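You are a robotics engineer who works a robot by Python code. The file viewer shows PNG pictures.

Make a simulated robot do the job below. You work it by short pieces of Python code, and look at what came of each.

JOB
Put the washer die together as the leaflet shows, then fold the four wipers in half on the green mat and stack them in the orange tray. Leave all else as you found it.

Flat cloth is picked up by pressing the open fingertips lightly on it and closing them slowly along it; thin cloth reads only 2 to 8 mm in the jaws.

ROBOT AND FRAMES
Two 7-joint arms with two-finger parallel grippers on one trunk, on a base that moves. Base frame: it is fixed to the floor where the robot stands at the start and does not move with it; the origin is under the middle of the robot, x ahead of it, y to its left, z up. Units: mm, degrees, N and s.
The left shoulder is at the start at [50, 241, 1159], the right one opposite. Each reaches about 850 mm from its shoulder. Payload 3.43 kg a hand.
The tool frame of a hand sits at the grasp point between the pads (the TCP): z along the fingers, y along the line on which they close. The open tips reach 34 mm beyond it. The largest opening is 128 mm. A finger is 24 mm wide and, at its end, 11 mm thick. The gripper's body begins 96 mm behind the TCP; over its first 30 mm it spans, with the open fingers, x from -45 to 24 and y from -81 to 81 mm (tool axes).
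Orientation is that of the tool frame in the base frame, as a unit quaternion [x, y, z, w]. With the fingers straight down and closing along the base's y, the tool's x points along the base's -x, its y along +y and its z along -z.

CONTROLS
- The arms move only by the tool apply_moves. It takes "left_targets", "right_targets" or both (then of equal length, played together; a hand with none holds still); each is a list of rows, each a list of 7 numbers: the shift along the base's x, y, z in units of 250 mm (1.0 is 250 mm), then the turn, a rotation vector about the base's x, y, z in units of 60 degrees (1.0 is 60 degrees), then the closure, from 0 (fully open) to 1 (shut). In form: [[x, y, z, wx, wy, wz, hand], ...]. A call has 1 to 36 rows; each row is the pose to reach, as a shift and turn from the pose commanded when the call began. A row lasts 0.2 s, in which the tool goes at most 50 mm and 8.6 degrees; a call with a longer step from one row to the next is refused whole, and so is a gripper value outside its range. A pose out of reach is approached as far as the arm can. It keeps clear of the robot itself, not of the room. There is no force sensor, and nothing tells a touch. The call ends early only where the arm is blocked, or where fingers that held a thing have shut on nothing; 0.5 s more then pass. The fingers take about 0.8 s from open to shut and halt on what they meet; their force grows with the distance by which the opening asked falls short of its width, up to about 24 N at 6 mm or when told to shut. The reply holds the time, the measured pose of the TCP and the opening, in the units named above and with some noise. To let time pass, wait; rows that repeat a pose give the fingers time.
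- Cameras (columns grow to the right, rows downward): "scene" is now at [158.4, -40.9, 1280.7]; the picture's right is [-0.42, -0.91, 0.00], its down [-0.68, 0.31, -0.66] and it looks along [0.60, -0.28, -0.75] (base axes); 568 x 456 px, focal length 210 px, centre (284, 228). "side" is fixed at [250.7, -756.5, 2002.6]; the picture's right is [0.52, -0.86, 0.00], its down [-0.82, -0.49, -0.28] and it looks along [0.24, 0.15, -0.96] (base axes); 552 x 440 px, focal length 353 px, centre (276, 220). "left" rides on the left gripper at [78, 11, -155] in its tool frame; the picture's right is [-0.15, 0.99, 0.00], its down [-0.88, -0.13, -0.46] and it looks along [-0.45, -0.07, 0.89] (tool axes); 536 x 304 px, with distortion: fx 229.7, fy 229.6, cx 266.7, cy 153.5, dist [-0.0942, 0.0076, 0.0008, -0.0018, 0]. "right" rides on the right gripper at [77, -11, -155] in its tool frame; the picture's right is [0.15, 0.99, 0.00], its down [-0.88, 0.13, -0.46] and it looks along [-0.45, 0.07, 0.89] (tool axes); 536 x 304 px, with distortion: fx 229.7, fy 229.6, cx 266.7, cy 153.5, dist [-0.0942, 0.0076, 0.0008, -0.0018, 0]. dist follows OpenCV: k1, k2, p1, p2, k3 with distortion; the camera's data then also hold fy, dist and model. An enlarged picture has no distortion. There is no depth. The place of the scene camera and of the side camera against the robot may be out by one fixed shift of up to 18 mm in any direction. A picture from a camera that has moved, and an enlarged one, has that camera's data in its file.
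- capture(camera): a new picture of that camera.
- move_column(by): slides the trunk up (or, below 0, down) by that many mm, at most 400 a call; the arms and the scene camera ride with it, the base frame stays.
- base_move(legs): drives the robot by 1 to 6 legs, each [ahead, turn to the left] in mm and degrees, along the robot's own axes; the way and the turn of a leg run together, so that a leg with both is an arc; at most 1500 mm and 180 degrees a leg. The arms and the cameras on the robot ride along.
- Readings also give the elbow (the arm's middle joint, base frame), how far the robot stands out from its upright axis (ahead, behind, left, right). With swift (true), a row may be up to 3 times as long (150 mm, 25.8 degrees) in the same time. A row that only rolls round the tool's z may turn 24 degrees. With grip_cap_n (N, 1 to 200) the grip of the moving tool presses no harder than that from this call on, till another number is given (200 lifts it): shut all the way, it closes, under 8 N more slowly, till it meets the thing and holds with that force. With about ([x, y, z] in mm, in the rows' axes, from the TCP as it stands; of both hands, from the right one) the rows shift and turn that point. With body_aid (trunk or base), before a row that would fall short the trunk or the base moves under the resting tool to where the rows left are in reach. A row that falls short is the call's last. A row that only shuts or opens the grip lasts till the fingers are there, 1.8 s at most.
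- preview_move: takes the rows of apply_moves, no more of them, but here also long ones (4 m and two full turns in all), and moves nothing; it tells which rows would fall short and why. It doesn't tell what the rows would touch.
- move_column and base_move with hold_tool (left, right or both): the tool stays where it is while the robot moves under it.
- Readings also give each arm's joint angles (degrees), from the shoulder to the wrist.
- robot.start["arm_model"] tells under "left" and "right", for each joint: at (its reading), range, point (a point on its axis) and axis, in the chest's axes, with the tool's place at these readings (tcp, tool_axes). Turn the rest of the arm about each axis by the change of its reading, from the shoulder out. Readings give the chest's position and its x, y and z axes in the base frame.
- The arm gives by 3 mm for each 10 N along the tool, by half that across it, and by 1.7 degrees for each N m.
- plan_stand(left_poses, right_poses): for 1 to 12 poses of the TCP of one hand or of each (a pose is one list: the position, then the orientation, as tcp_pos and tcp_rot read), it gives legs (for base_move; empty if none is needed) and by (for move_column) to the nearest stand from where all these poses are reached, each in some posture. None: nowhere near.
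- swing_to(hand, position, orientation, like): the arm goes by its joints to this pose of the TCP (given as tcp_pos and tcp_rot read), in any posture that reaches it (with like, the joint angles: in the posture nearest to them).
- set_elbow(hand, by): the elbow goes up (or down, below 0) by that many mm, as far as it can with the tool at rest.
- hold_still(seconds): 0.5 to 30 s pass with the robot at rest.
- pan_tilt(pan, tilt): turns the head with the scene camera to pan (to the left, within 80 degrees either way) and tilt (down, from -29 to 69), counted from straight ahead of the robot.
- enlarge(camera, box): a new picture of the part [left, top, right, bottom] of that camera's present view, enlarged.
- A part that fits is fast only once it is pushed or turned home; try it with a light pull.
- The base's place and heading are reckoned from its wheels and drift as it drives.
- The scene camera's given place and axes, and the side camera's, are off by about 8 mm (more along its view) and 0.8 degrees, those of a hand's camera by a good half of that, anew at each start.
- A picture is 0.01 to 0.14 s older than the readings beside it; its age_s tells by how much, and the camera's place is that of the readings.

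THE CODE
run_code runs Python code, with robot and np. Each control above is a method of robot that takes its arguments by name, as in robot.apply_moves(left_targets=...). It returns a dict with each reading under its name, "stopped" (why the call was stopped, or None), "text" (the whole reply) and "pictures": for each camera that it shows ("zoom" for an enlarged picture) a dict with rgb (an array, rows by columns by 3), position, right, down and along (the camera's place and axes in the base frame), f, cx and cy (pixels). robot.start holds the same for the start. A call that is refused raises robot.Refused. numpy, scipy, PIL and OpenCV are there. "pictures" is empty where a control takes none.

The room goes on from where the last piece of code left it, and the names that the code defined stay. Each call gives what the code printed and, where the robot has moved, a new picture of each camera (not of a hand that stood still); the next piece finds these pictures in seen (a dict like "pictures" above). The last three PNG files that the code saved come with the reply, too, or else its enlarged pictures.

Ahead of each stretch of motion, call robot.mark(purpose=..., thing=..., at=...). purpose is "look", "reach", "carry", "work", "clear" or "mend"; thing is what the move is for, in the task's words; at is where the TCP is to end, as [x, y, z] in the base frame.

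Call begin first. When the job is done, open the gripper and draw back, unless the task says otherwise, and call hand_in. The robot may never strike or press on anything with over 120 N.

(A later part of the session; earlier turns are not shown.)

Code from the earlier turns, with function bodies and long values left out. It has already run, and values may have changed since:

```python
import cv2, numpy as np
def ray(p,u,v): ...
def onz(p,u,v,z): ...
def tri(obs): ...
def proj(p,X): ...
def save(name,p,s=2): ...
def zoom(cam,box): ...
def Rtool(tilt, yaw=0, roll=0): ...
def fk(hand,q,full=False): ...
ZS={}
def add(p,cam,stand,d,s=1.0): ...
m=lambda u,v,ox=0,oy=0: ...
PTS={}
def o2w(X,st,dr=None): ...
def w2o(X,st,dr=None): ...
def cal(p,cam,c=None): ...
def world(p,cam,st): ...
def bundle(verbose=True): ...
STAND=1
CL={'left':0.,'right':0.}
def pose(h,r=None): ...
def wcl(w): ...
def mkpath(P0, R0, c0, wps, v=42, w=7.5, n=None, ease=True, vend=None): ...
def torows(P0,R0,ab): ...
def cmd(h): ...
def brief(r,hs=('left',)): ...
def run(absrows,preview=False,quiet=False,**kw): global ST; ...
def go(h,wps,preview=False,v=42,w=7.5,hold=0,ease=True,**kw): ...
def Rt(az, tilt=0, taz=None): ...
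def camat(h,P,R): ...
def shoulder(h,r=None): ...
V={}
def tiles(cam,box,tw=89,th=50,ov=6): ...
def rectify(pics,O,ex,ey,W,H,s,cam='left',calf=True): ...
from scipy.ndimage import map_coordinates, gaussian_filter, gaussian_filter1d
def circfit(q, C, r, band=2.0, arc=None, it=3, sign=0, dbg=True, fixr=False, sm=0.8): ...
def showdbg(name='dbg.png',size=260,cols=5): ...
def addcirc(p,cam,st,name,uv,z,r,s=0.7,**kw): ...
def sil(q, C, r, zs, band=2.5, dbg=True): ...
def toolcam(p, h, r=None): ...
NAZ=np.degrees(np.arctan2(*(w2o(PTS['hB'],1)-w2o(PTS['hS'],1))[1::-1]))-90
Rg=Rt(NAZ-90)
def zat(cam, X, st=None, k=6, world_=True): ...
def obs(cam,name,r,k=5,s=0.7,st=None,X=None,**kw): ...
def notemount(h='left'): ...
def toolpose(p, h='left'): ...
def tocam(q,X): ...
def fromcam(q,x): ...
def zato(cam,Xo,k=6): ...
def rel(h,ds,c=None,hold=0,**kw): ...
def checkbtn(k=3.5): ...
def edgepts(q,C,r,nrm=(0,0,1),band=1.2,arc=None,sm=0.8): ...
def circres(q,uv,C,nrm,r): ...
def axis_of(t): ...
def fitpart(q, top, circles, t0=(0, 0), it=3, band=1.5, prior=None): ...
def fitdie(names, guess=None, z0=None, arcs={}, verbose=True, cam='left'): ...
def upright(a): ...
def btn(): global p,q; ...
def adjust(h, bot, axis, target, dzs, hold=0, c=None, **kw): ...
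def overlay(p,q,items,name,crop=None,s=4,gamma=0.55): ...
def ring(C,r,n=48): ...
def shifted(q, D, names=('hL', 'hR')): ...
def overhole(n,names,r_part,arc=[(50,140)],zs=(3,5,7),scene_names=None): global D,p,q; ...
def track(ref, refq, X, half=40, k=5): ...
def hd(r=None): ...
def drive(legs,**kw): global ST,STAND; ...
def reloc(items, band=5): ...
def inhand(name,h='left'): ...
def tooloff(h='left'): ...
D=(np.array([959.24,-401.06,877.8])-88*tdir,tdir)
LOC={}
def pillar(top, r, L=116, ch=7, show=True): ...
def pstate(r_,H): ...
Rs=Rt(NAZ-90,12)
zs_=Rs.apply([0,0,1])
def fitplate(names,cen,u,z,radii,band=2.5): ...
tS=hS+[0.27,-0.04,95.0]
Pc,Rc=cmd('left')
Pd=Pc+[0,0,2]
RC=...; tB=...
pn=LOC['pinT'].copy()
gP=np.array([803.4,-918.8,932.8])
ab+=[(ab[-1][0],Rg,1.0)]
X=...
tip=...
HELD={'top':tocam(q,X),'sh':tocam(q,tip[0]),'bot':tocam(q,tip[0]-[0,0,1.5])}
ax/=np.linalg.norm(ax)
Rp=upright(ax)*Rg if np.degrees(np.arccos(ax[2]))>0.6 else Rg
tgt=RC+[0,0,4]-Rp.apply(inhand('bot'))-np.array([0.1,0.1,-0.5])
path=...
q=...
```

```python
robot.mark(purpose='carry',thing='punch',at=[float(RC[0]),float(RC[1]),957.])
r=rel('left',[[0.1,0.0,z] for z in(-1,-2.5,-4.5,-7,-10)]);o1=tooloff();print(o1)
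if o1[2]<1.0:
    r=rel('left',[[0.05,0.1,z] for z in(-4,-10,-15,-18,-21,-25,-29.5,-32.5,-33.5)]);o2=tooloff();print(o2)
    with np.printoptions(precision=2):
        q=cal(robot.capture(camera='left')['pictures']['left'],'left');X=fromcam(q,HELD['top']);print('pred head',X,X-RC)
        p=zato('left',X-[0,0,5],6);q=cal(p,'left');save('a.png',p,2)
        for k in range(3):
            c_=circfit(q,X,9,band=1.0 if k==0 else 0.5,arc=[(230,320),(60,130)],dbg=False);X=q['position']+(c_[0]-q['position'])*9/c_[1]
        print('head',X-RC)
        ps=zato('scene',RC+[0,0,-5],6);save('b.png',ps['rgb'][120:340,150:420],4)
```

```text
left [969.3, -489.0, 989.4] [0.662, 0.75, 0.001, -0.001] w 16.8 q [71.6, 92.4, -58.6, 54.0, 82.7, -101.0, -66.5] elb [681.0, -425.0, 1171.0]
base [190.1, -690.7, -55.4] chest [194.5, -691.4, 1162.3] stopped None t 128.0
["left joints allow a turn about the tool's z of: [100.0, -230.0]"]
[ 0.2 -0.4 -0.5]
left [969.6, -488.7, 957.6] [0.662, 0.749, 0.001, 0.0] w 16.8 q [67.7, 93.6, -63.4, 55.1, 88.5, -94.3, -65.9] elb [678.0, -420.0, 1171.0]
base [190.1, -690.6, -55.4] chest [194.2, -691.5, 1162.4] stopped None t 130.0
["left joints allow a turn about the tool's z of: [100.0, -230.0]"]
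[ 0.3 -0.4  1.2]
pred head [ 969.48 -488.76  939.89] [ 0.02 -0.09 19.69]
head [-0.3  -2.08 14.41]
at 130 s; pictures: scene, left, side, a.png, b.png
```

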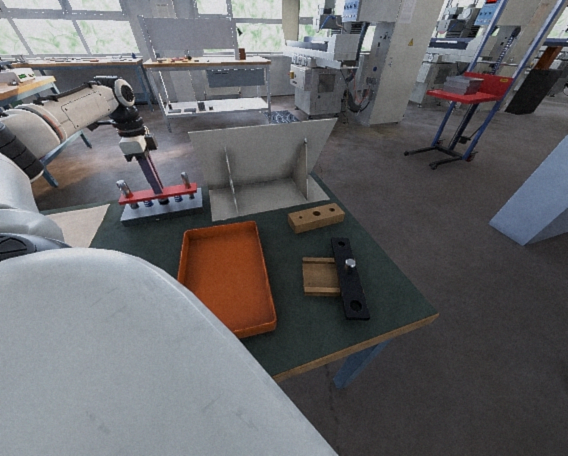

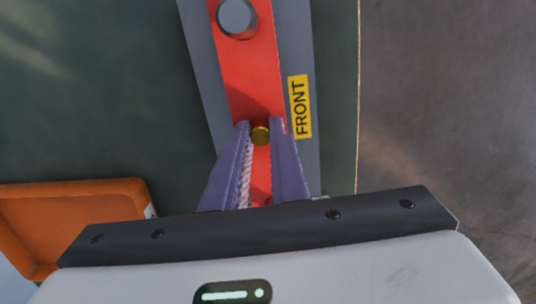

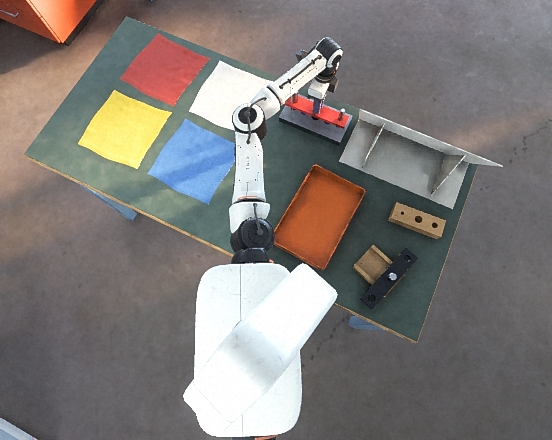

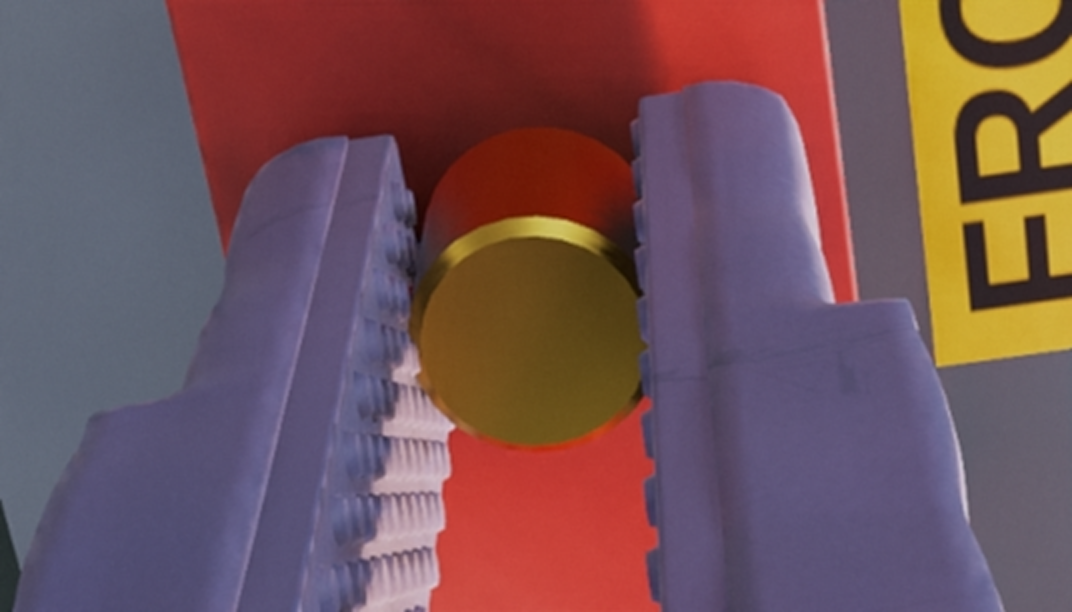

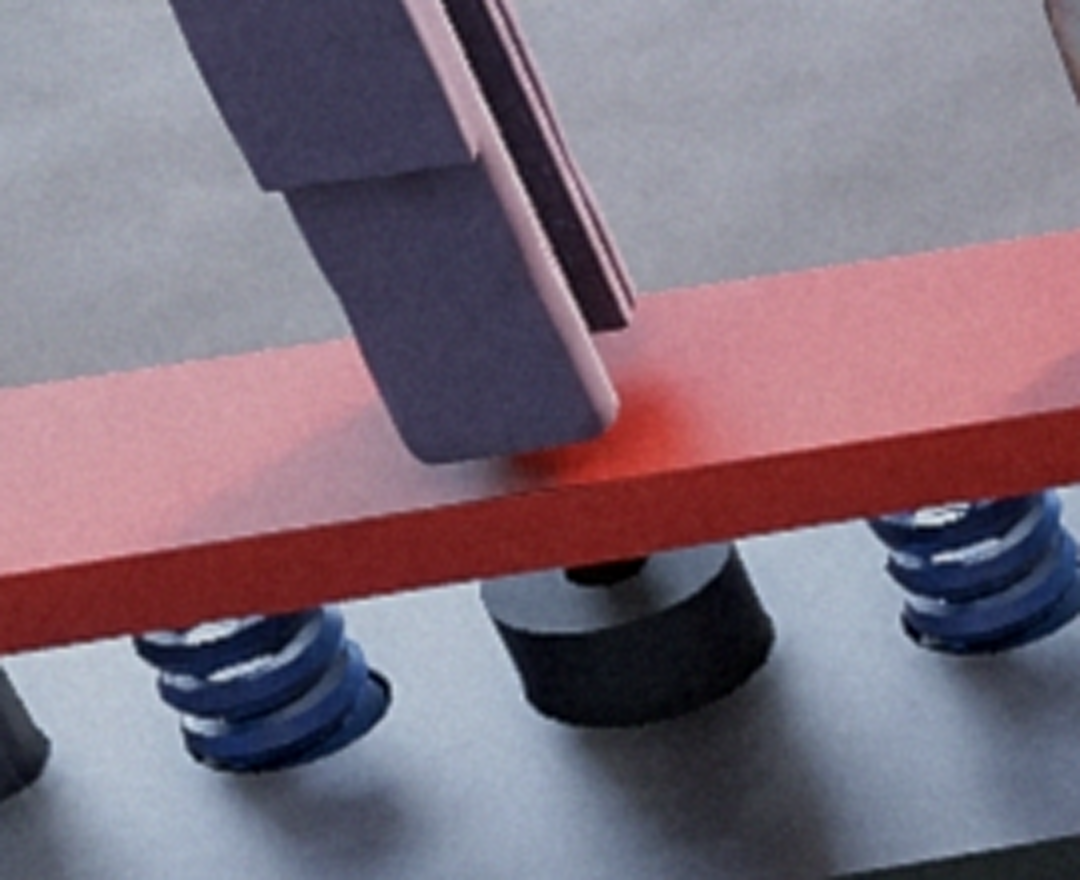

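```python
robot.mark(purpose='clear',thing='punch',at=[950.,-495.,1015.])
Pc,Rc=cmd('left');Pd=Pc+[0,0,1.4]
r=run({'left':[(Pd,Rc,1),(Pd,Rc,wcl(32))]+mkpath(Pd,Rc,wcl(32),[(Pd+[0,0,28],Rc,None),(Pd+[-22,-2,58],Rg,wcl(44))],v=35)},quiet=True)
ps=zato('scene',RC+[0,0,0],3);save('b.png',ps['rgb'][100:340,110:470],3.5)
# keep the die's features in the world frame for later stands
for n,X in {'tB':tB,'tS':tS,'RC':RC}.items(): PTS[n]=o2w(X,STAND)
b1=w2o(PTS['b1T'],STAND);print(b1)
BACK=235;gB=b1+[0,0,0];gB[2]=891;gB=gB+5*D[1]
pre=gB-zs_*68+BACK*hd()
path=[([820,-545,1015],Rt(NAZ-90,6),None),(pre,Rs,wcl(52))];print(pre)
if 'every row' in go('left',path,preview=True):
    robot.mark(purpose='reach',thing='small ring',at=[float(v) for v in gB])
    r=go('left',path)
    r=drive([[-BACK,0]])
```

```text
[ 563.7 -500.4  873.6]
[ 694.8 -674.8  957.5]
10 rows: every row is in reach
left [694.2, -675.1, 956.9] [0.658, 0.746, -0.069, 0.078] w 51.8 q [81.2, 114.8, -78.1, 135.2, 96.7, -78.3, -6.8] elb [597.0, -340.0, 1185.0]
base [190.1, -690.6, -55.4] chest [194.5, -691.5, 1164.2] stopped None t 134.7
["left joints allow a turn about the tool's z of: [160.0, -180.0]"]
left [559.4, -481.2, 958.0] [0.659, 0.745, -0.07, 0.08] w 51.8 q [81.3, 115.0, -78.1, 135.2, 96.8, -78.2, -7.0] elb [463.0, -147.0, 1185.0]
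base [64.5, -498.9, -55.5] chest [59.4, -496.1, 1164.2] stopped None t 136.3
at 136 s; pictures: scene, right, left, side, b.png
```

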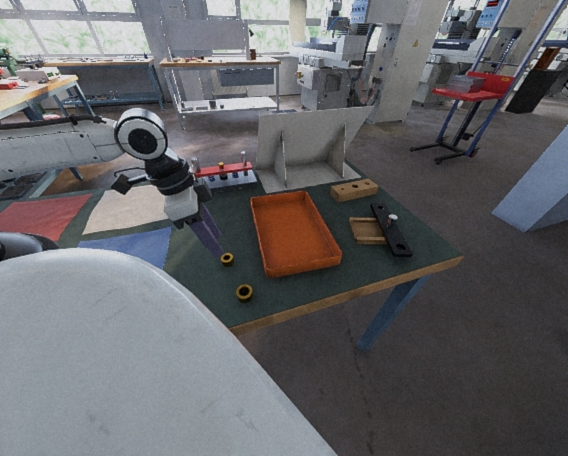

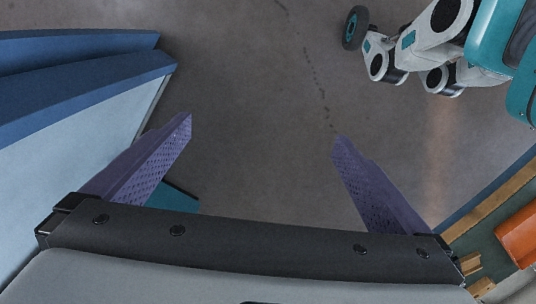

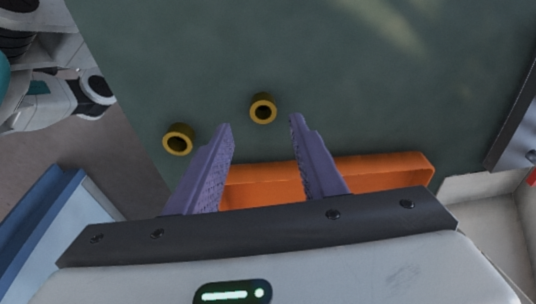

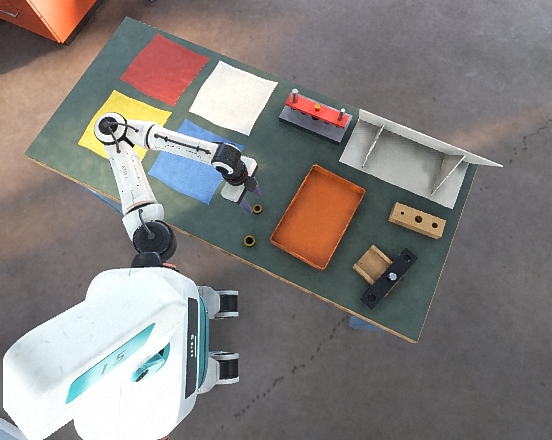

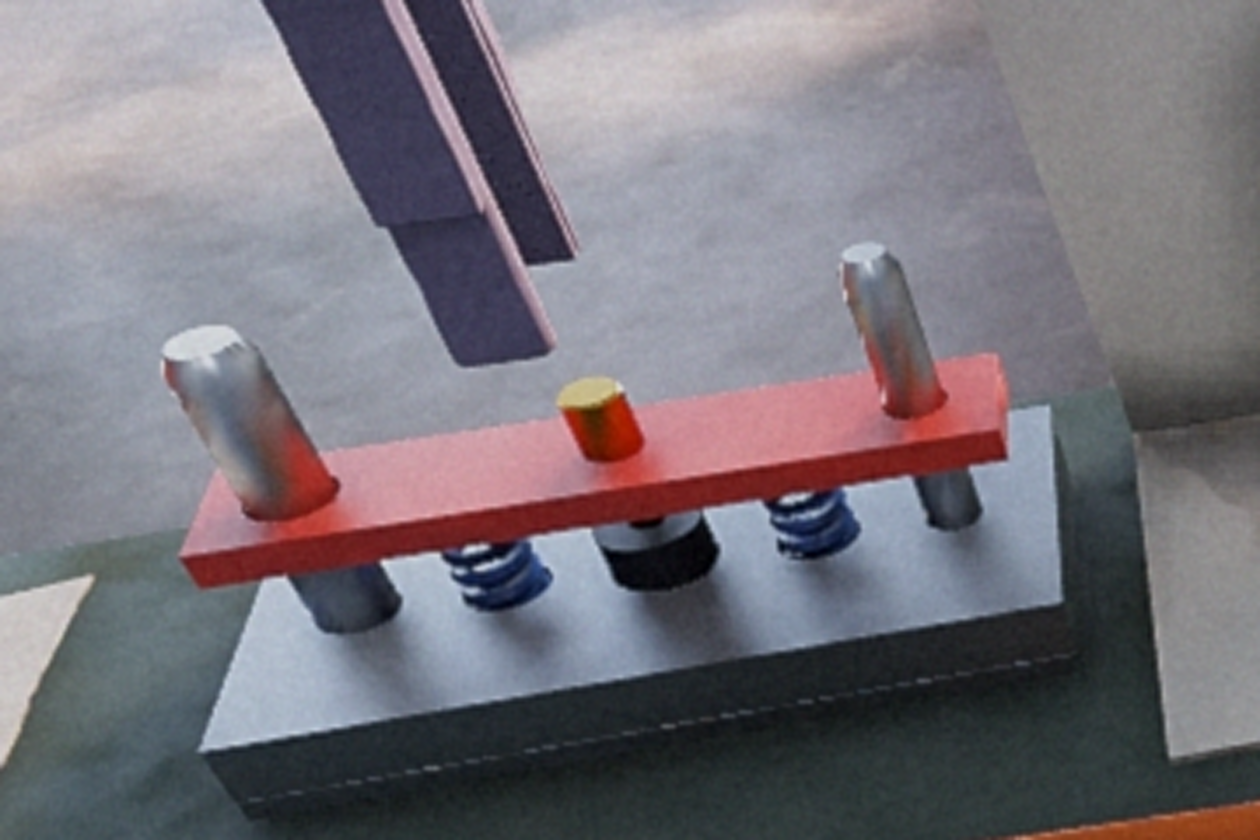

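```python
def ringtop(X,ri,ro,band=3,arc=[(200,340)]):
    p=zato('left',X,5);q=cal(p,'left');X=np.array(X,float)
    a=circfit(q,X,ri,band=band,dbg=False);X=a[0]
    for k in range(3):
        a=circfit(q,X,ri,band=0.8,dbg=k==2);b=circfit(q,X,ro,band=0.8,dbg=k==2,arc=arc+[(40,150)]);sc_=(ri+ro)/(a[1]+b[1]);X=q['position']+(a[0]-q['position'])*sc_
    return X,q,p,(a[1],b[1])
def height(q,X,ro,rng=(15,28)):
    im=gaussian_filter(q['rgb'].astype(float),(1,1,0));v=q['position']-X;a0=np.arctan2(v[1],v[0]);th=a0+np.linspace(-0.7,0.7,25);zs=np.arange(*rng,0.2);pr=[]
    for d in zs:
        uv=proj(q,X-[0,0,d]+ro*np.stack([np.cos(th),np.sin(th),0*th],1));pr.append([map_coordinates(im[...,c],[uv[:,1],uv[:,0]],order=1).mean() for c in range(3)])
    return zs[np.linalg.norm(np.gradient(np.array(pr),axis=0),axis=1).argmax()]
with np.printoptions(precision=2):
    X1,q,p,rr=ringtop(np.r_[b1[:2],872],9.5,15);print(X1,rr,'h',height(q,X1,15))
    X2,q2,p2,rr=ringtop(np.r_[w2o(PTS['b2T'],STAND)[:2],872],12.5,18);print(X2,rr,'h',height(q2,X2,18))
showdbg()
V['stand_back']=(dict(seen),STAND)
```

```text
[ 563.44 -500.28  872.55] (np.float64(9.521198614594457), np.float64(14.97844296793655)) h 21.599999999999977
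[ 456.41 -539.07  872.11] (np.float64(12.50448847638107), np.float64(17.99517768665891)) h 21.799999999999976
at 136 s; pictures: dbg.png
```

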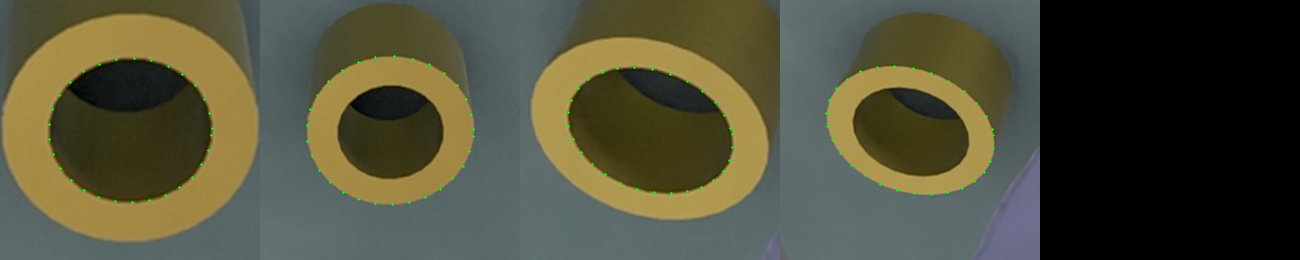

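```python
PTS['b2T']=o2w(X2,STAND)
gB=np.r_[X1[:2],890.5]+5.4*D[1]+[0.2,0,0]
robot.mark(purpose='reach',thing='small ring',at=[float(v) for v in gB])
ab=mkpath(*cmd('left'),CL['left'],[(gB,Rs,wcl(40))],v=28);ab+=[(ab[-1][0],Rs,1.0)]
r=run({'left':ab})
with np.printoptions(precision=2):
    p=zato('left',X1,5);q=cal(p,'left');a=circfit(q,X1,9.5,band=1.5);print(a,X1)
HELD={'top':tocam(q,a[0]),'bot':tocam(q,a[0]-[0,0,22])}
if r['left_width']>25:
    robot.mark(purpose='carry',thing='small ring',at=[980.,-571.,960.])
    r=go('left',[(gB+[0,0,85],Rs,1)],v=40)
    r=drive([[BACK,0]])
    reloc([('scene','tB',9),('scene','tS',6),('scene','blkB',12.9),('scene','blkS',9.8)])
showdbg()
```

```text
left [564.2, -496.0, 889.6] [0.66, 0.744, -0.069, 0.077] w 29.2 q [74.7, 110.2, -88.1, 133.4, 86.1, -65.5, -4.0] elb [485.0, -164.0, 1188.0]
base [64.8, -499.3, -55.5] chest [60.6, -498.0, 1164.1] stopped None t 138.2
["left joints allow a turn about the tool's z of: [160.0, -170.0]"]
(array([ 564.58, -499.79,  872.55]), np.float64(9.532993027159328), 0.02820669359082577, 90) [ 563.44 -500.28  872.55]
left [563.9, -496.5, 975.2] [0.66, 0.744, -0.069, 0.077] w 29.2 q [82.3, 111.2, -74.5, 133.5, 98.9, -82.3, -4.6] elb [480.0, -159.0, 1182.0]
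base [64.8, -499.3, -55.5] chest [60.7, -497.9, 1163.9] stopped None t 139.6
["left joints allow a turn about the tool's z of: [160.0, -170.0]"]
left [697.1, -689.5, 974.8] [0.659, 0.745, -0.069, 0.077] w 29.2 q [82.3, 111.2, -74.5, 133.5, 98.8, -82.2, -4.6] elb [612.0, -352.0, 1182.0]
base [195.9, -690.9, -55.2] chest [193.9, -692.1, 1163.9] stopped None t 141.7
tB scene [-0.3 -4.8  0. ] 18.4 0.19 55
tS scene [2.7 2.6 0. ] 16.9 0.25 46
blkB scene [-1.8 -1.8  0. ] 25.6 0.16 88
blkS scene [-2.  -2.1  0. ] 19.4 0.13 89
drift [-37.1  -4.7  -0.8] res [-0.4 -0.9  1.4  2.8 -0.2 -0.2 -0.2 -0.1]
at 142 s; pictures: scene, right, left, side, dbg.png
```

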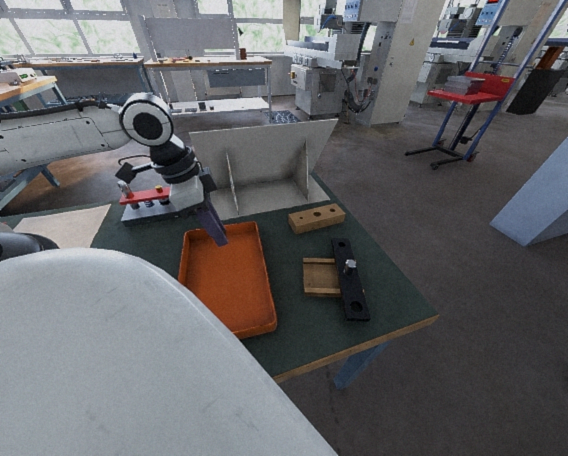

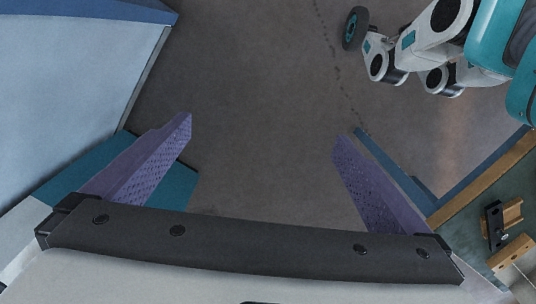

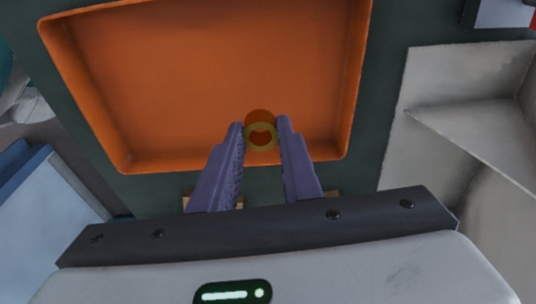

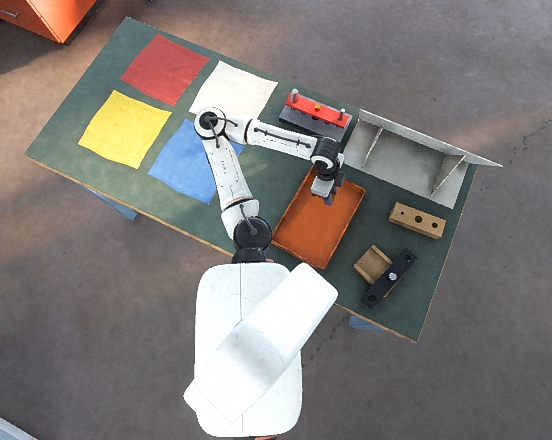

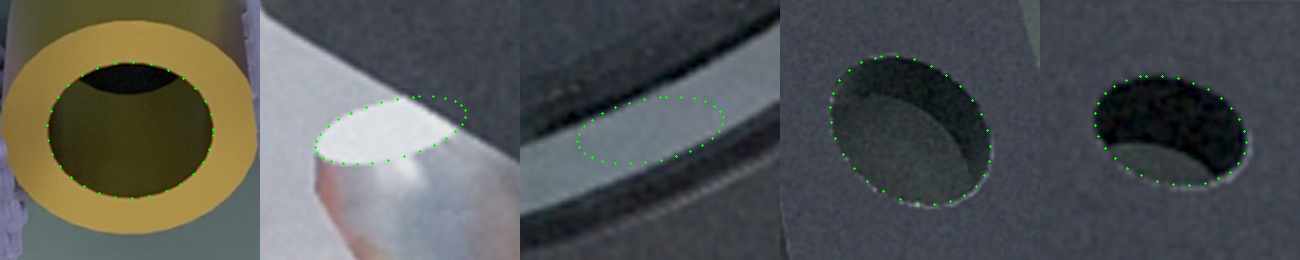

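```python
tS=w2o(PTS['tS'],STAND);print(tS)
tgt=tS+[0,0,32]-Rs.apply(inhand('bot'))
path=[([790,-600,1030],Rs,1),([900,-572,1052],Rs,1),(tgt,Rs,1)]
if 'every row' in go('left',path,preview=True):
    robot.mark(purpose='carry',thing='small ring',at=[float(tS[0]),float(tS[1])+5,960.])
    r=go('left',path,hold=1)
    with np.printoptions(precision=2):
        p=zato('left',tS+[0,0,15],4.5);q=cal(p,'left');save('a.png',p,2);print('off',tooloff())
        a=circfit(q,tS,6,band=3,arc=[(-10,200)],fixr=True,it=4);print('pillar',a,tS)
        top=fromcam(q,HELD['top']);bot=fromcam(q,HELD['bot']);print('ring',top,bot,circfit(q,top,9.5,band=1),circfit(q,bot,15,band=1,arc=[(40,150)],fixr=True))
    showdbg()
```

```text
[ 980.1 -578.9  972.8]
10 rows: every row is in reach
left [980.6, -576.2, 1044.3] [0.659, 0.745, -0.07, 0.077] w 29.2 q [83.2, 84.2, -53.8, 50.2, 81.0, -106.6, -62.1] elb [701.0, -463.0, 1171.0]
base [196.2, -691.4, -55.2] chest [194.1, -692.4, 1164.7] stopped None t 144.1
["left joints allow a turn about the tool's z of: [110.0, -230.0]"]
off [ 0.9  -1.15  0.57]
pillar (array([ 979.53, -580.01,  972.8 ]), 6, 0.06449824781103412, 60) [ 980.14 -578.89  972.8 ]
ring [ 981.   -580.   1027.36] [ 980.99 -580.   1005.36] (array([ 980.96, -579.87, 1027.36]), np.float64(9.556474191849034), 0.033676464741823085, 80) (array([ 980.93, -580.08, 1005.36]), 15, 0.025680676943101055, 37)
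at 144 s; pictures: scene, left, side, a.png, dbg.png
```

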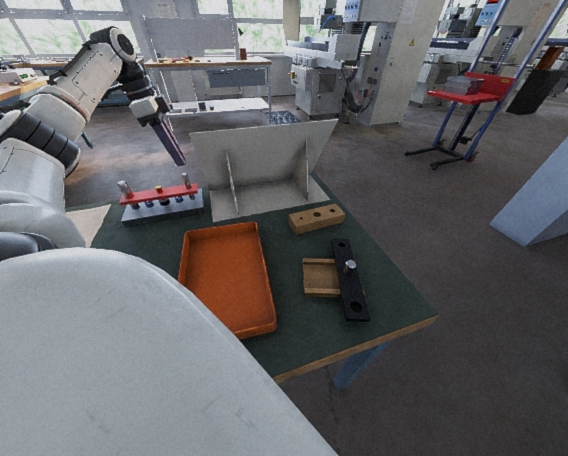

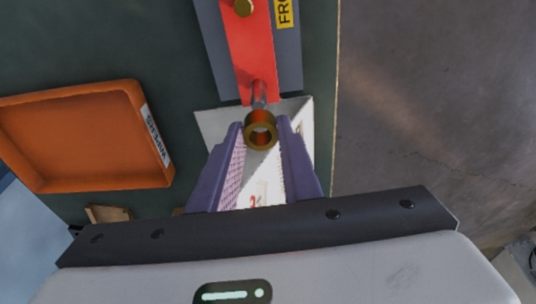

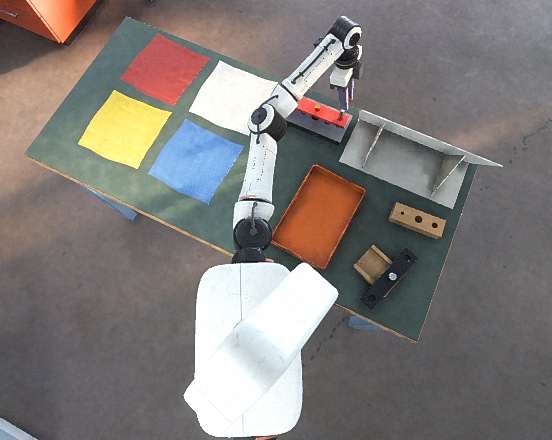

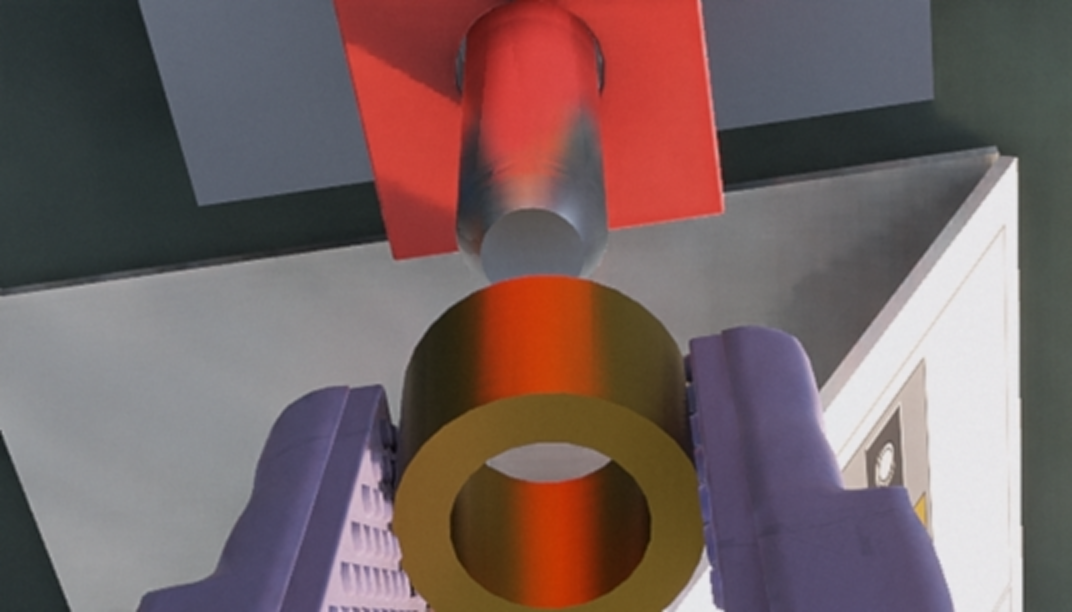

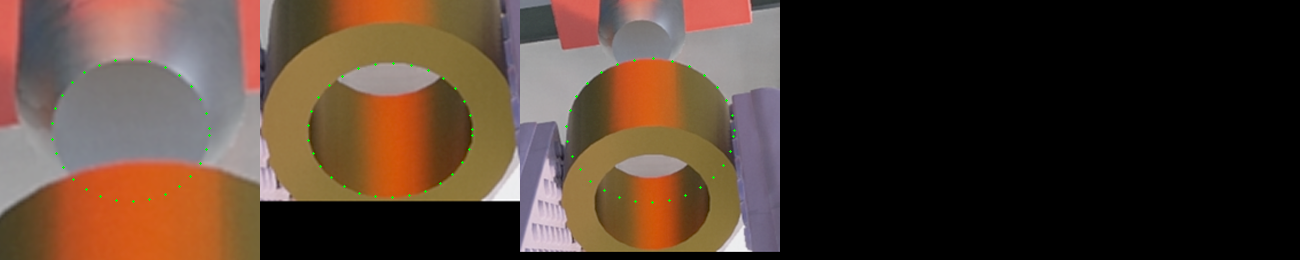

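```python
robot.mark(purpose='carry',thing='small ring',at=[979.5,-575.,960.])
r=rel('left',[[-0.6,-0.1,-5],[-1.1,-0.3,-14],[-1.1,-0.3,-23],[-1.1,-0.3,-30],[-1.1,-0.3,-35],[-1.1,-0.3,-39.5],[-1.1,-0.3,-44],[-1.1,-0.3,-48]]);o1=tooloff();print(o1)
def ringstate(ri):
    with np.printoptions(precision=2):
        q=cal(robot.capture(camera='left')['pictures']['left'],'left');top=fromcam(q,HELD['top']);p=zato('left',top,5);print('ring top',top,'bot',fromcam(q,HELD['bot']));save('a.png',p,2)
    return fromcam(q,HELD['bot'])
bot=ringstate(9.5)
if o1[2]<1.5:
    dz=bot[2]-920.4+1.0
    r=rel('left',[[0,0,-dz*f] for f in(0.1,0.3,0.52,0.74,0.9,0.98,1)]);o2=tooloff();print(o2);bot=ringstate(9.5)
```

```text
left [979.4, -576.3, 995.9] [0.659, 0.745, -0.07, 0.077] w 29.2 q [73.7, 88.4, -58.5, 54.4, 91.3, -96.6, -60.8] elb [692.0, -444.0, 1167.0]
base [196.2, -691.4, -55.2] chest [194.1, -692.3, 1164.7] stopped None t 146.0
["left joints allow a turn about the tool's z of: [110.0, -230.0]"]
[ 0.8 -0.9  0.1]
ring top [ 979.8  -580.04  978.92] bot [ 979.78 -580.03  956.92]
left [979.3, -576.3, 960.5] [0.659, 0.745, -0.069, 0.078] w 29.2 q [68.2, 89.9, -62.4, 55.9, 97.2, -89.1, -61.3] elb [688.0, -438.0, 1167.0]
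base [196.2, -691.4, -55.2] chest [193.6, -692.4, 1164.8] stopped None t 147.5
["left joints allow a turn about the tool's z of: [110.0, -230.0]"]
[ 0.7 -0.9  2.1]
ring top [ 979.76 -580.07  943.4 ] bot [ 979.83 -580.1   921.4 ]
at 148 s; pictures: scene, left, side, a.png
```

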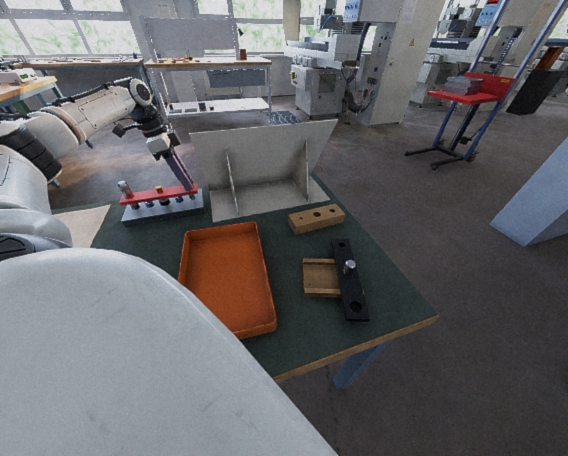

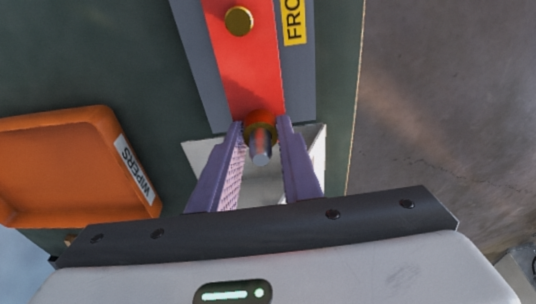

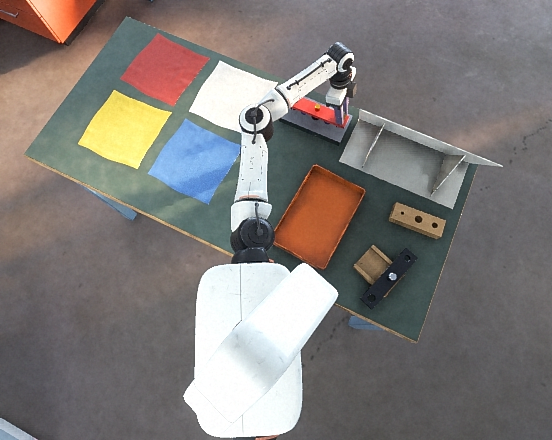

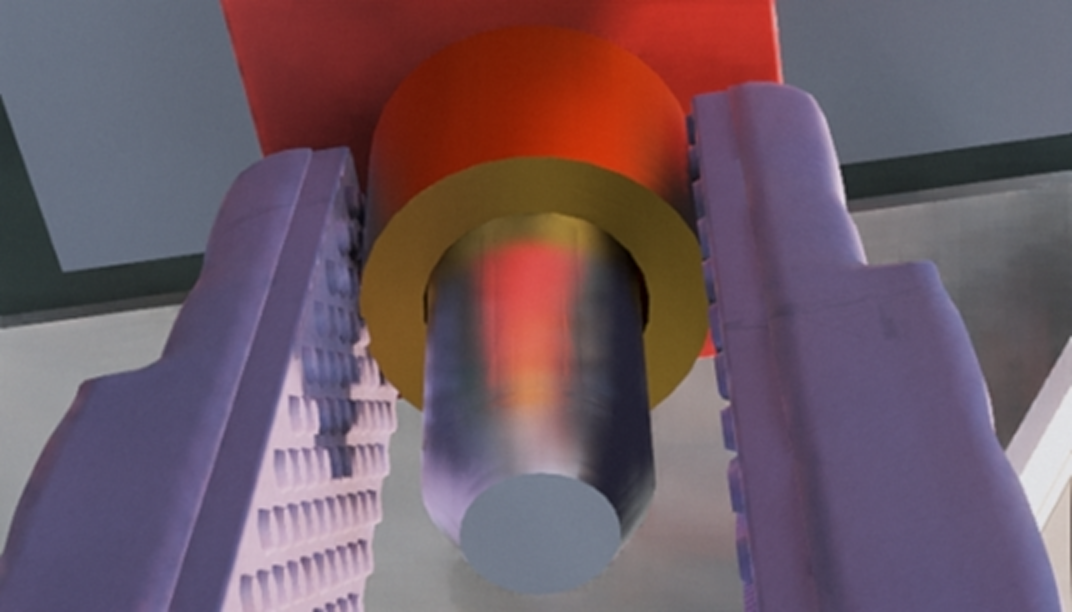

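```python
robot.mark(purpose='clear',thing='small ring',at=[960.,-560.,1030.])
Pc,Rc=cmd('left');Pd=Pc+[0,0,2]
b2=w2o(PTS['b2T'],STAND);BACK=300;gB=np.r_[b2[:2],888.5];pre=gB+[0,0,70]+BACK*hd();print(pre)
ab=[(Pd,Rc,1),(Pd,Rc,wcl(46))]+mkpath(Pd,Rc,wcl(46),[(Pd-zs_*45,Rc,None),(Pd-zs_*72+[-25,0,0],Rc,None),([800,-590,1020],Rt(NAZ-90,6),wcl(54)),(pre,Rg,wcl(58))],v=40)
if 'every row' in run({'left':ab},preview=True):
    robot.mark(purpose='reach',thing='large ring',at=[float(v) for v in gB])
    r=run({'left':ab})
    r=drive([[-BACK,0]])
    with np.printoptions(precision=2):
        X2,q2,p2,rr=ringtop(np.r_[w2o(PTS['b2T'],STAND)[:2],872.3],12.5,18,band=4);print(X2,rr,'h',height(q2,X2,18),b2)
    showdbg()
    ps=zato('scene',w2o(PTS['RC'],STAND),6);save('b.png',ps,2)
```

```text
[ 627.7 -786.7  958.5]
17 rows: every row is in reach
left [627.9, -787.0, 958.9] [0.66, 0.751, 0.001, 0.002] w 56.2 q [74.3, 75.9, -66.0, 132.6, 93.0, -99.1, 28.9] elb [717.0, -504.0, 1147.0]
base [196.2, -691.4, -55.2] chest [194.0, -692.2, 1163.9] stopped None t 151.8
["left joints allow a turn about the tool's z of: [200.0, -140.0]"]
left [455.7, -540.6, 958.4] [0.663, 0.748, 0.0, 0.002] w 56.2 q [74.3, 76.1, -65.9, 132.8, 93.0, -98.8, 28.9] elb [547.0, -257.0, 1147.0]
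base [23.3, -441.0, -55.7] chest [23.4, -442.7, 1163.7] stopped None t 153.9
[ 453.52 -537.47  872.28] (np.float64(12.520581599096744), np.float64(17.97896990784015)) h 21.399999999999977 [ 456.47 -540.35  872.11]
at 154 s; pictures: scene, right, left, side, dbg.png, b.png
```

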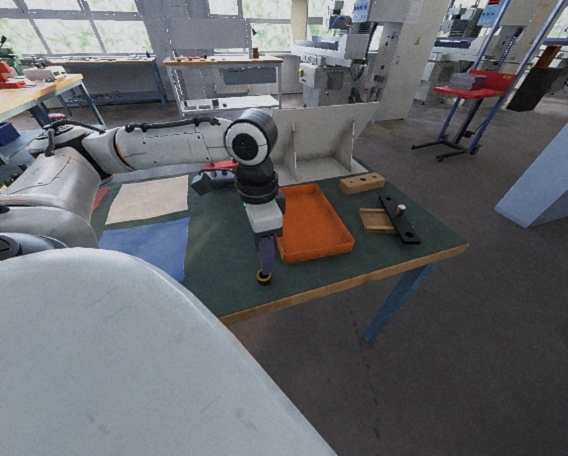

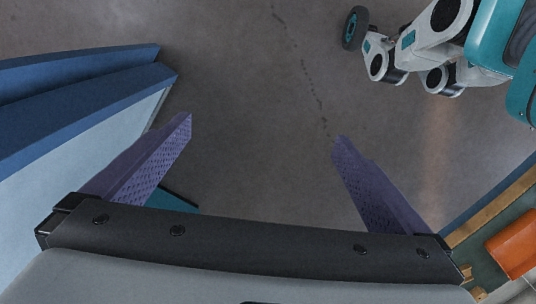

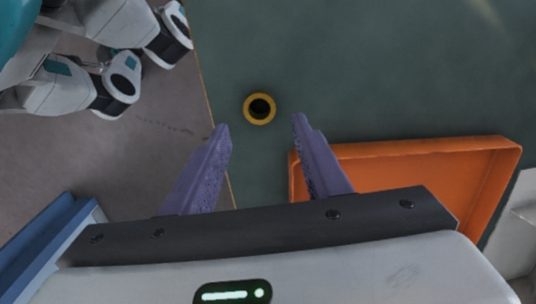

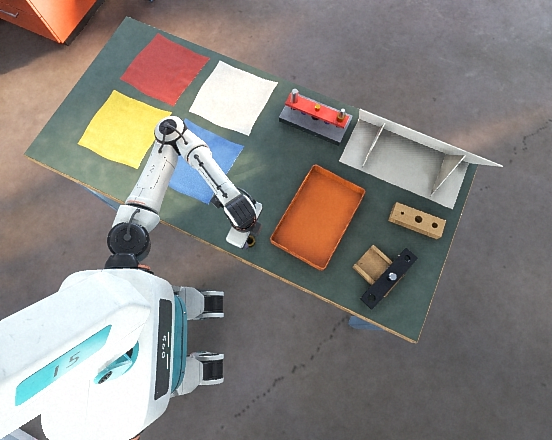

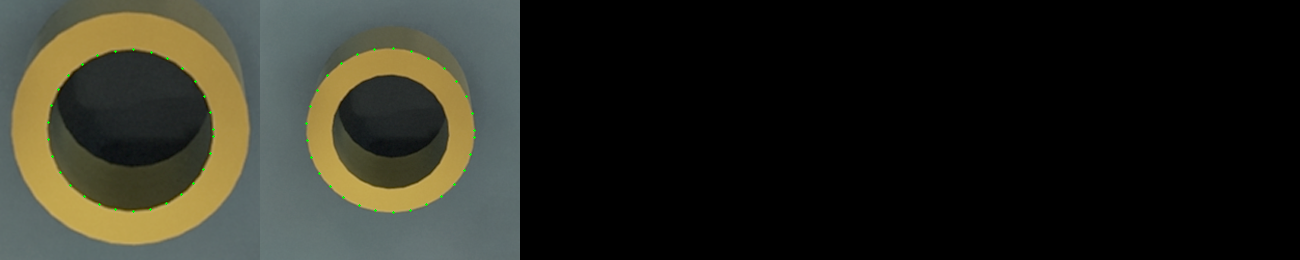

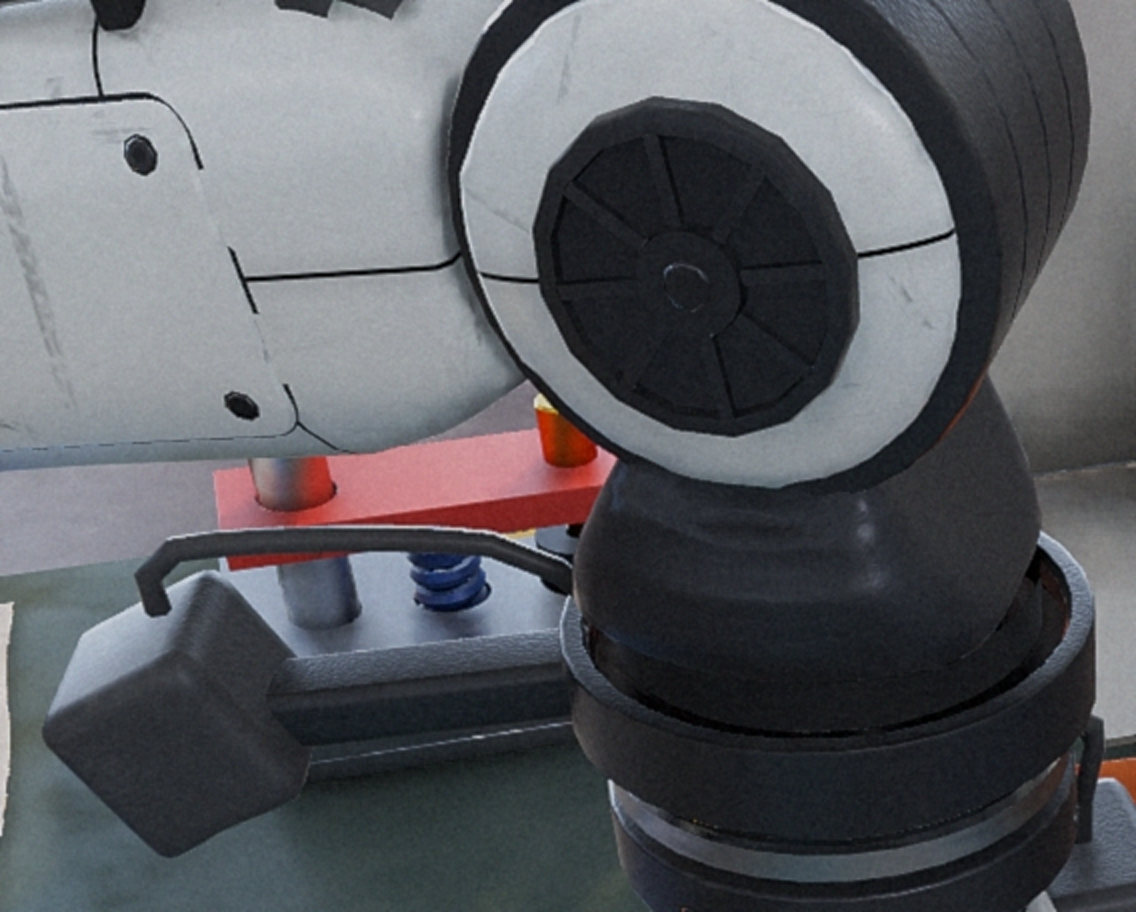

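```python
gB=np.r_[X2[:2],888.8]
robot.mark(purpose='reach',thing='large ring',at=[float(v) for v in gB])
ab=mkpath(*cmd('left'),CL['left'],[(gB,Rg,wcl(47))],v=28);ab+=[(ab[-1][0],Rg,1.0)]
r=run({'left':ab})
with np.printoptions(precision=2):
    p=zato('left',X2,5);q=cal(p,'left');a=circfit(q,X2,12.5,band=1.8);print(a,X2)
HELD={'top':tocam(q,a[0]),'bot':tocam(q,a[0]-[0,0,22])}
if r['left_width']>31:
    robot.mark(purpose='carry',thing='large ring',at=[959.,-404.,959.])
    r=go('left',[(gB+[0,0,85],Rg,1)],v=40)
    r=drive([[BACK,0]])
    reloc([('scene','tB',9),('scene','tS',6),('scene','blkB',12.9),('scene','blkS',9.8)])
showdbg()
print(w2o(PTS['tB'],STAND))
```

```text
left [452.9, -536.9, 889.1] [0.662, 0.75, 0.0, 0.001] w 34.6 q [64.8, 76.8, -71.6, 133.2, 81.6, -89.3, 28.6] elb [544.0, -250.0, 1131.0]
base [22.9, -440.5, -55.7] chest [22.7, -441.7, 1163.7] stopped None t 156.0
["left joints allow a turn about the tool's z of: [200.0, -140.0]"]
(array([ 452.99, -537.35,  872.28]), np.float64(12.52949737871148), 0.03446421909702845, 90) [ 453.52 -537.47  872.28]
left [453.0, -536.7, 974.1] [0.662, 0.75, 0.0, 0.001] w 34.6 q [74.4, 75.9, -62.5, 133.0, 95.6, -101.6, 29.8] elb [547.0, -258.0, 1148.0]
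base [22.9, -440.5, -55.7] chest [22.8, -441.7, 1163.7] stopped None t 157.6
["left joints allow a turn about the tool's z of: [200.0, -140.0]"]
left [623.0, -782.4, 973.2] [0.661, 0.751, 0.001, 0.0] w 34.6 q [74.4, 75.7, -62.5, 132.8, 95.5, -101.7, 29.8] elb [716.0, -503.0, 1147.0]
base [189.1, -690.8, -55.5] chest [192.1, -688.3, 1163.7] stopped None t 159.5
tB scene [-0.6 -2.3  0. ] 18.4 0.23 79
tS scene [-1.6 -2.1  0. ] 12.2 0.15 84
blkB scene [-3.4  1.5  0. ] 25.4 0.15 88
blkS scene [-3.6  0.8  0. ] 19.3 0.17 89
drift [-35.1  -7.8  -0.4] res [-0.2 -0.3 -0.1 -0.2  0.1  0.1  0.2  0.3]
[ 959.5 -405.4  972.3]
at 159 s; pictures: scene, right, left, side, dbg.png
```

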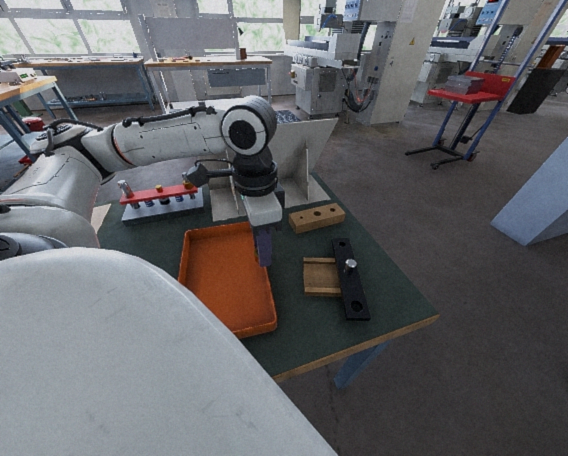

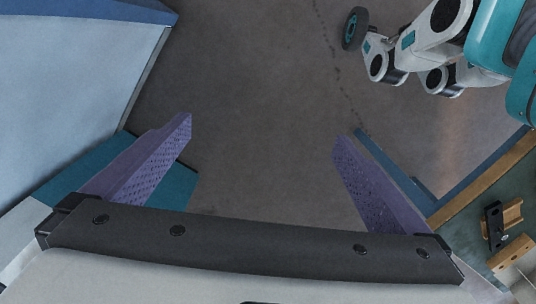

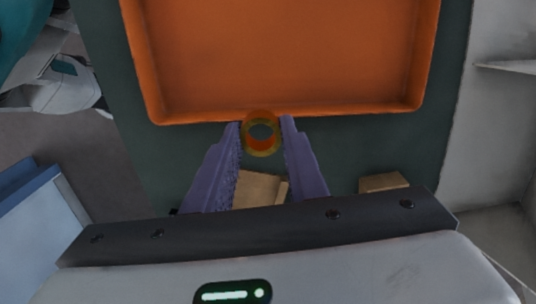

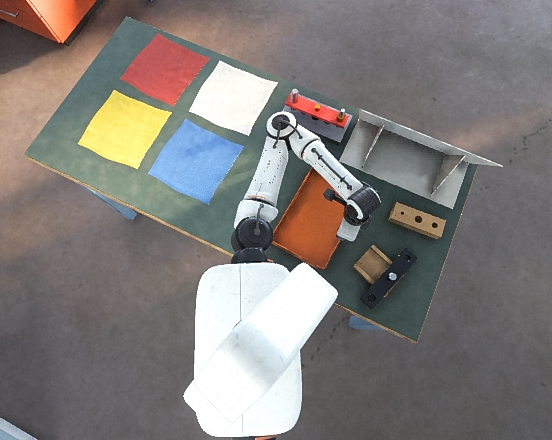

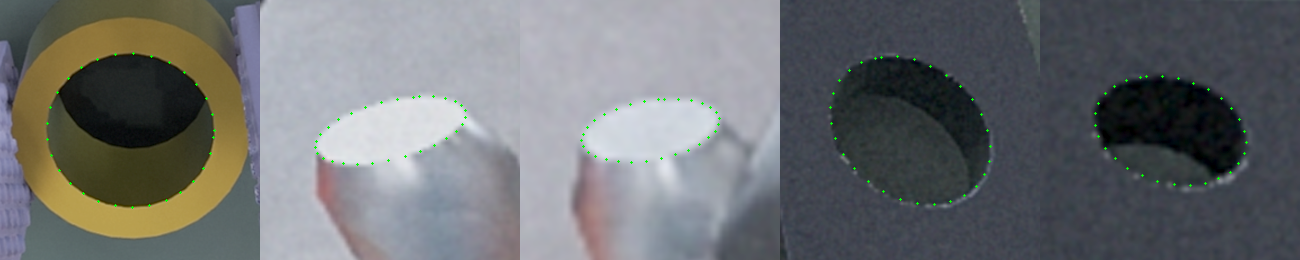

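```python
tB=w2o(PTS['tB'],STAND)+[0,0.6,0.2]
tgt=tB+[0,0,6.5]-Rg.apply(inhand('bot'))-np.array([0.3,0,0])
path=[([760,-580,1020],Rg,1),([890,-430,1035],Rg,1),(tgt+[-6,0,11],Rg,1),(tgt,Rg,1)]
if 'every row' in go('left',path,preview=True):
    robot.mark(purpose='carry',thing='large ring',at=[float(tB[0]),float(tB[1]),959.])
    r=go('left',path,hold=1)
    with np.printoptions(precision=2):
        p=zato('left',tB+[0,0,18],5);q=cal(p,'left');save('a.png',p,2);print('off',tooloff())
        a=circfit(q,tB,9,band=2.5,arc=[(200,350)],fixr=True,it=4);print('pillar',a,tB)
        top=fromcam(q,HELD['top']);bot=fromcam(q,HELD['bot']);print('ring',top,bot,circfit(q,top,12.5,band=0.8))
    showdbg()
```

```text
15 rows: every row is in reach
left [959.1, -403.1, 1018.4] [0.661, 0.751, 0.001, 0.001] w 34.6 q [66.9, 96.8, -49.5, 44.8, 79.2, -104.1, -79.4] elb [666.0, -406.0, 1184.0]
base [188.9, -690.6, -55.5] chest [191.3, -687.1, 1164.0] stopped None t 163.1
["left joints allow a turn about the tool's z of: [90.0, -250.0]"]
off [-0.29  1.39  0.62]
pillar (array([ 958.72, -405.43,  972.5 ]), 9, 0.21911748143171833, 44) [ 959.46 -404.75  972.5 ]
ring [ 959.03 -403.42 1001.62] [ 959.03 -403.4   979.62] (array([ 958.99, -403.32, 1001.62]), np.float64(12.549217548898019), 0.051973717652256717, 89)
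at 163 s; pictures: scene, left, side, a.png, dbg.png
```

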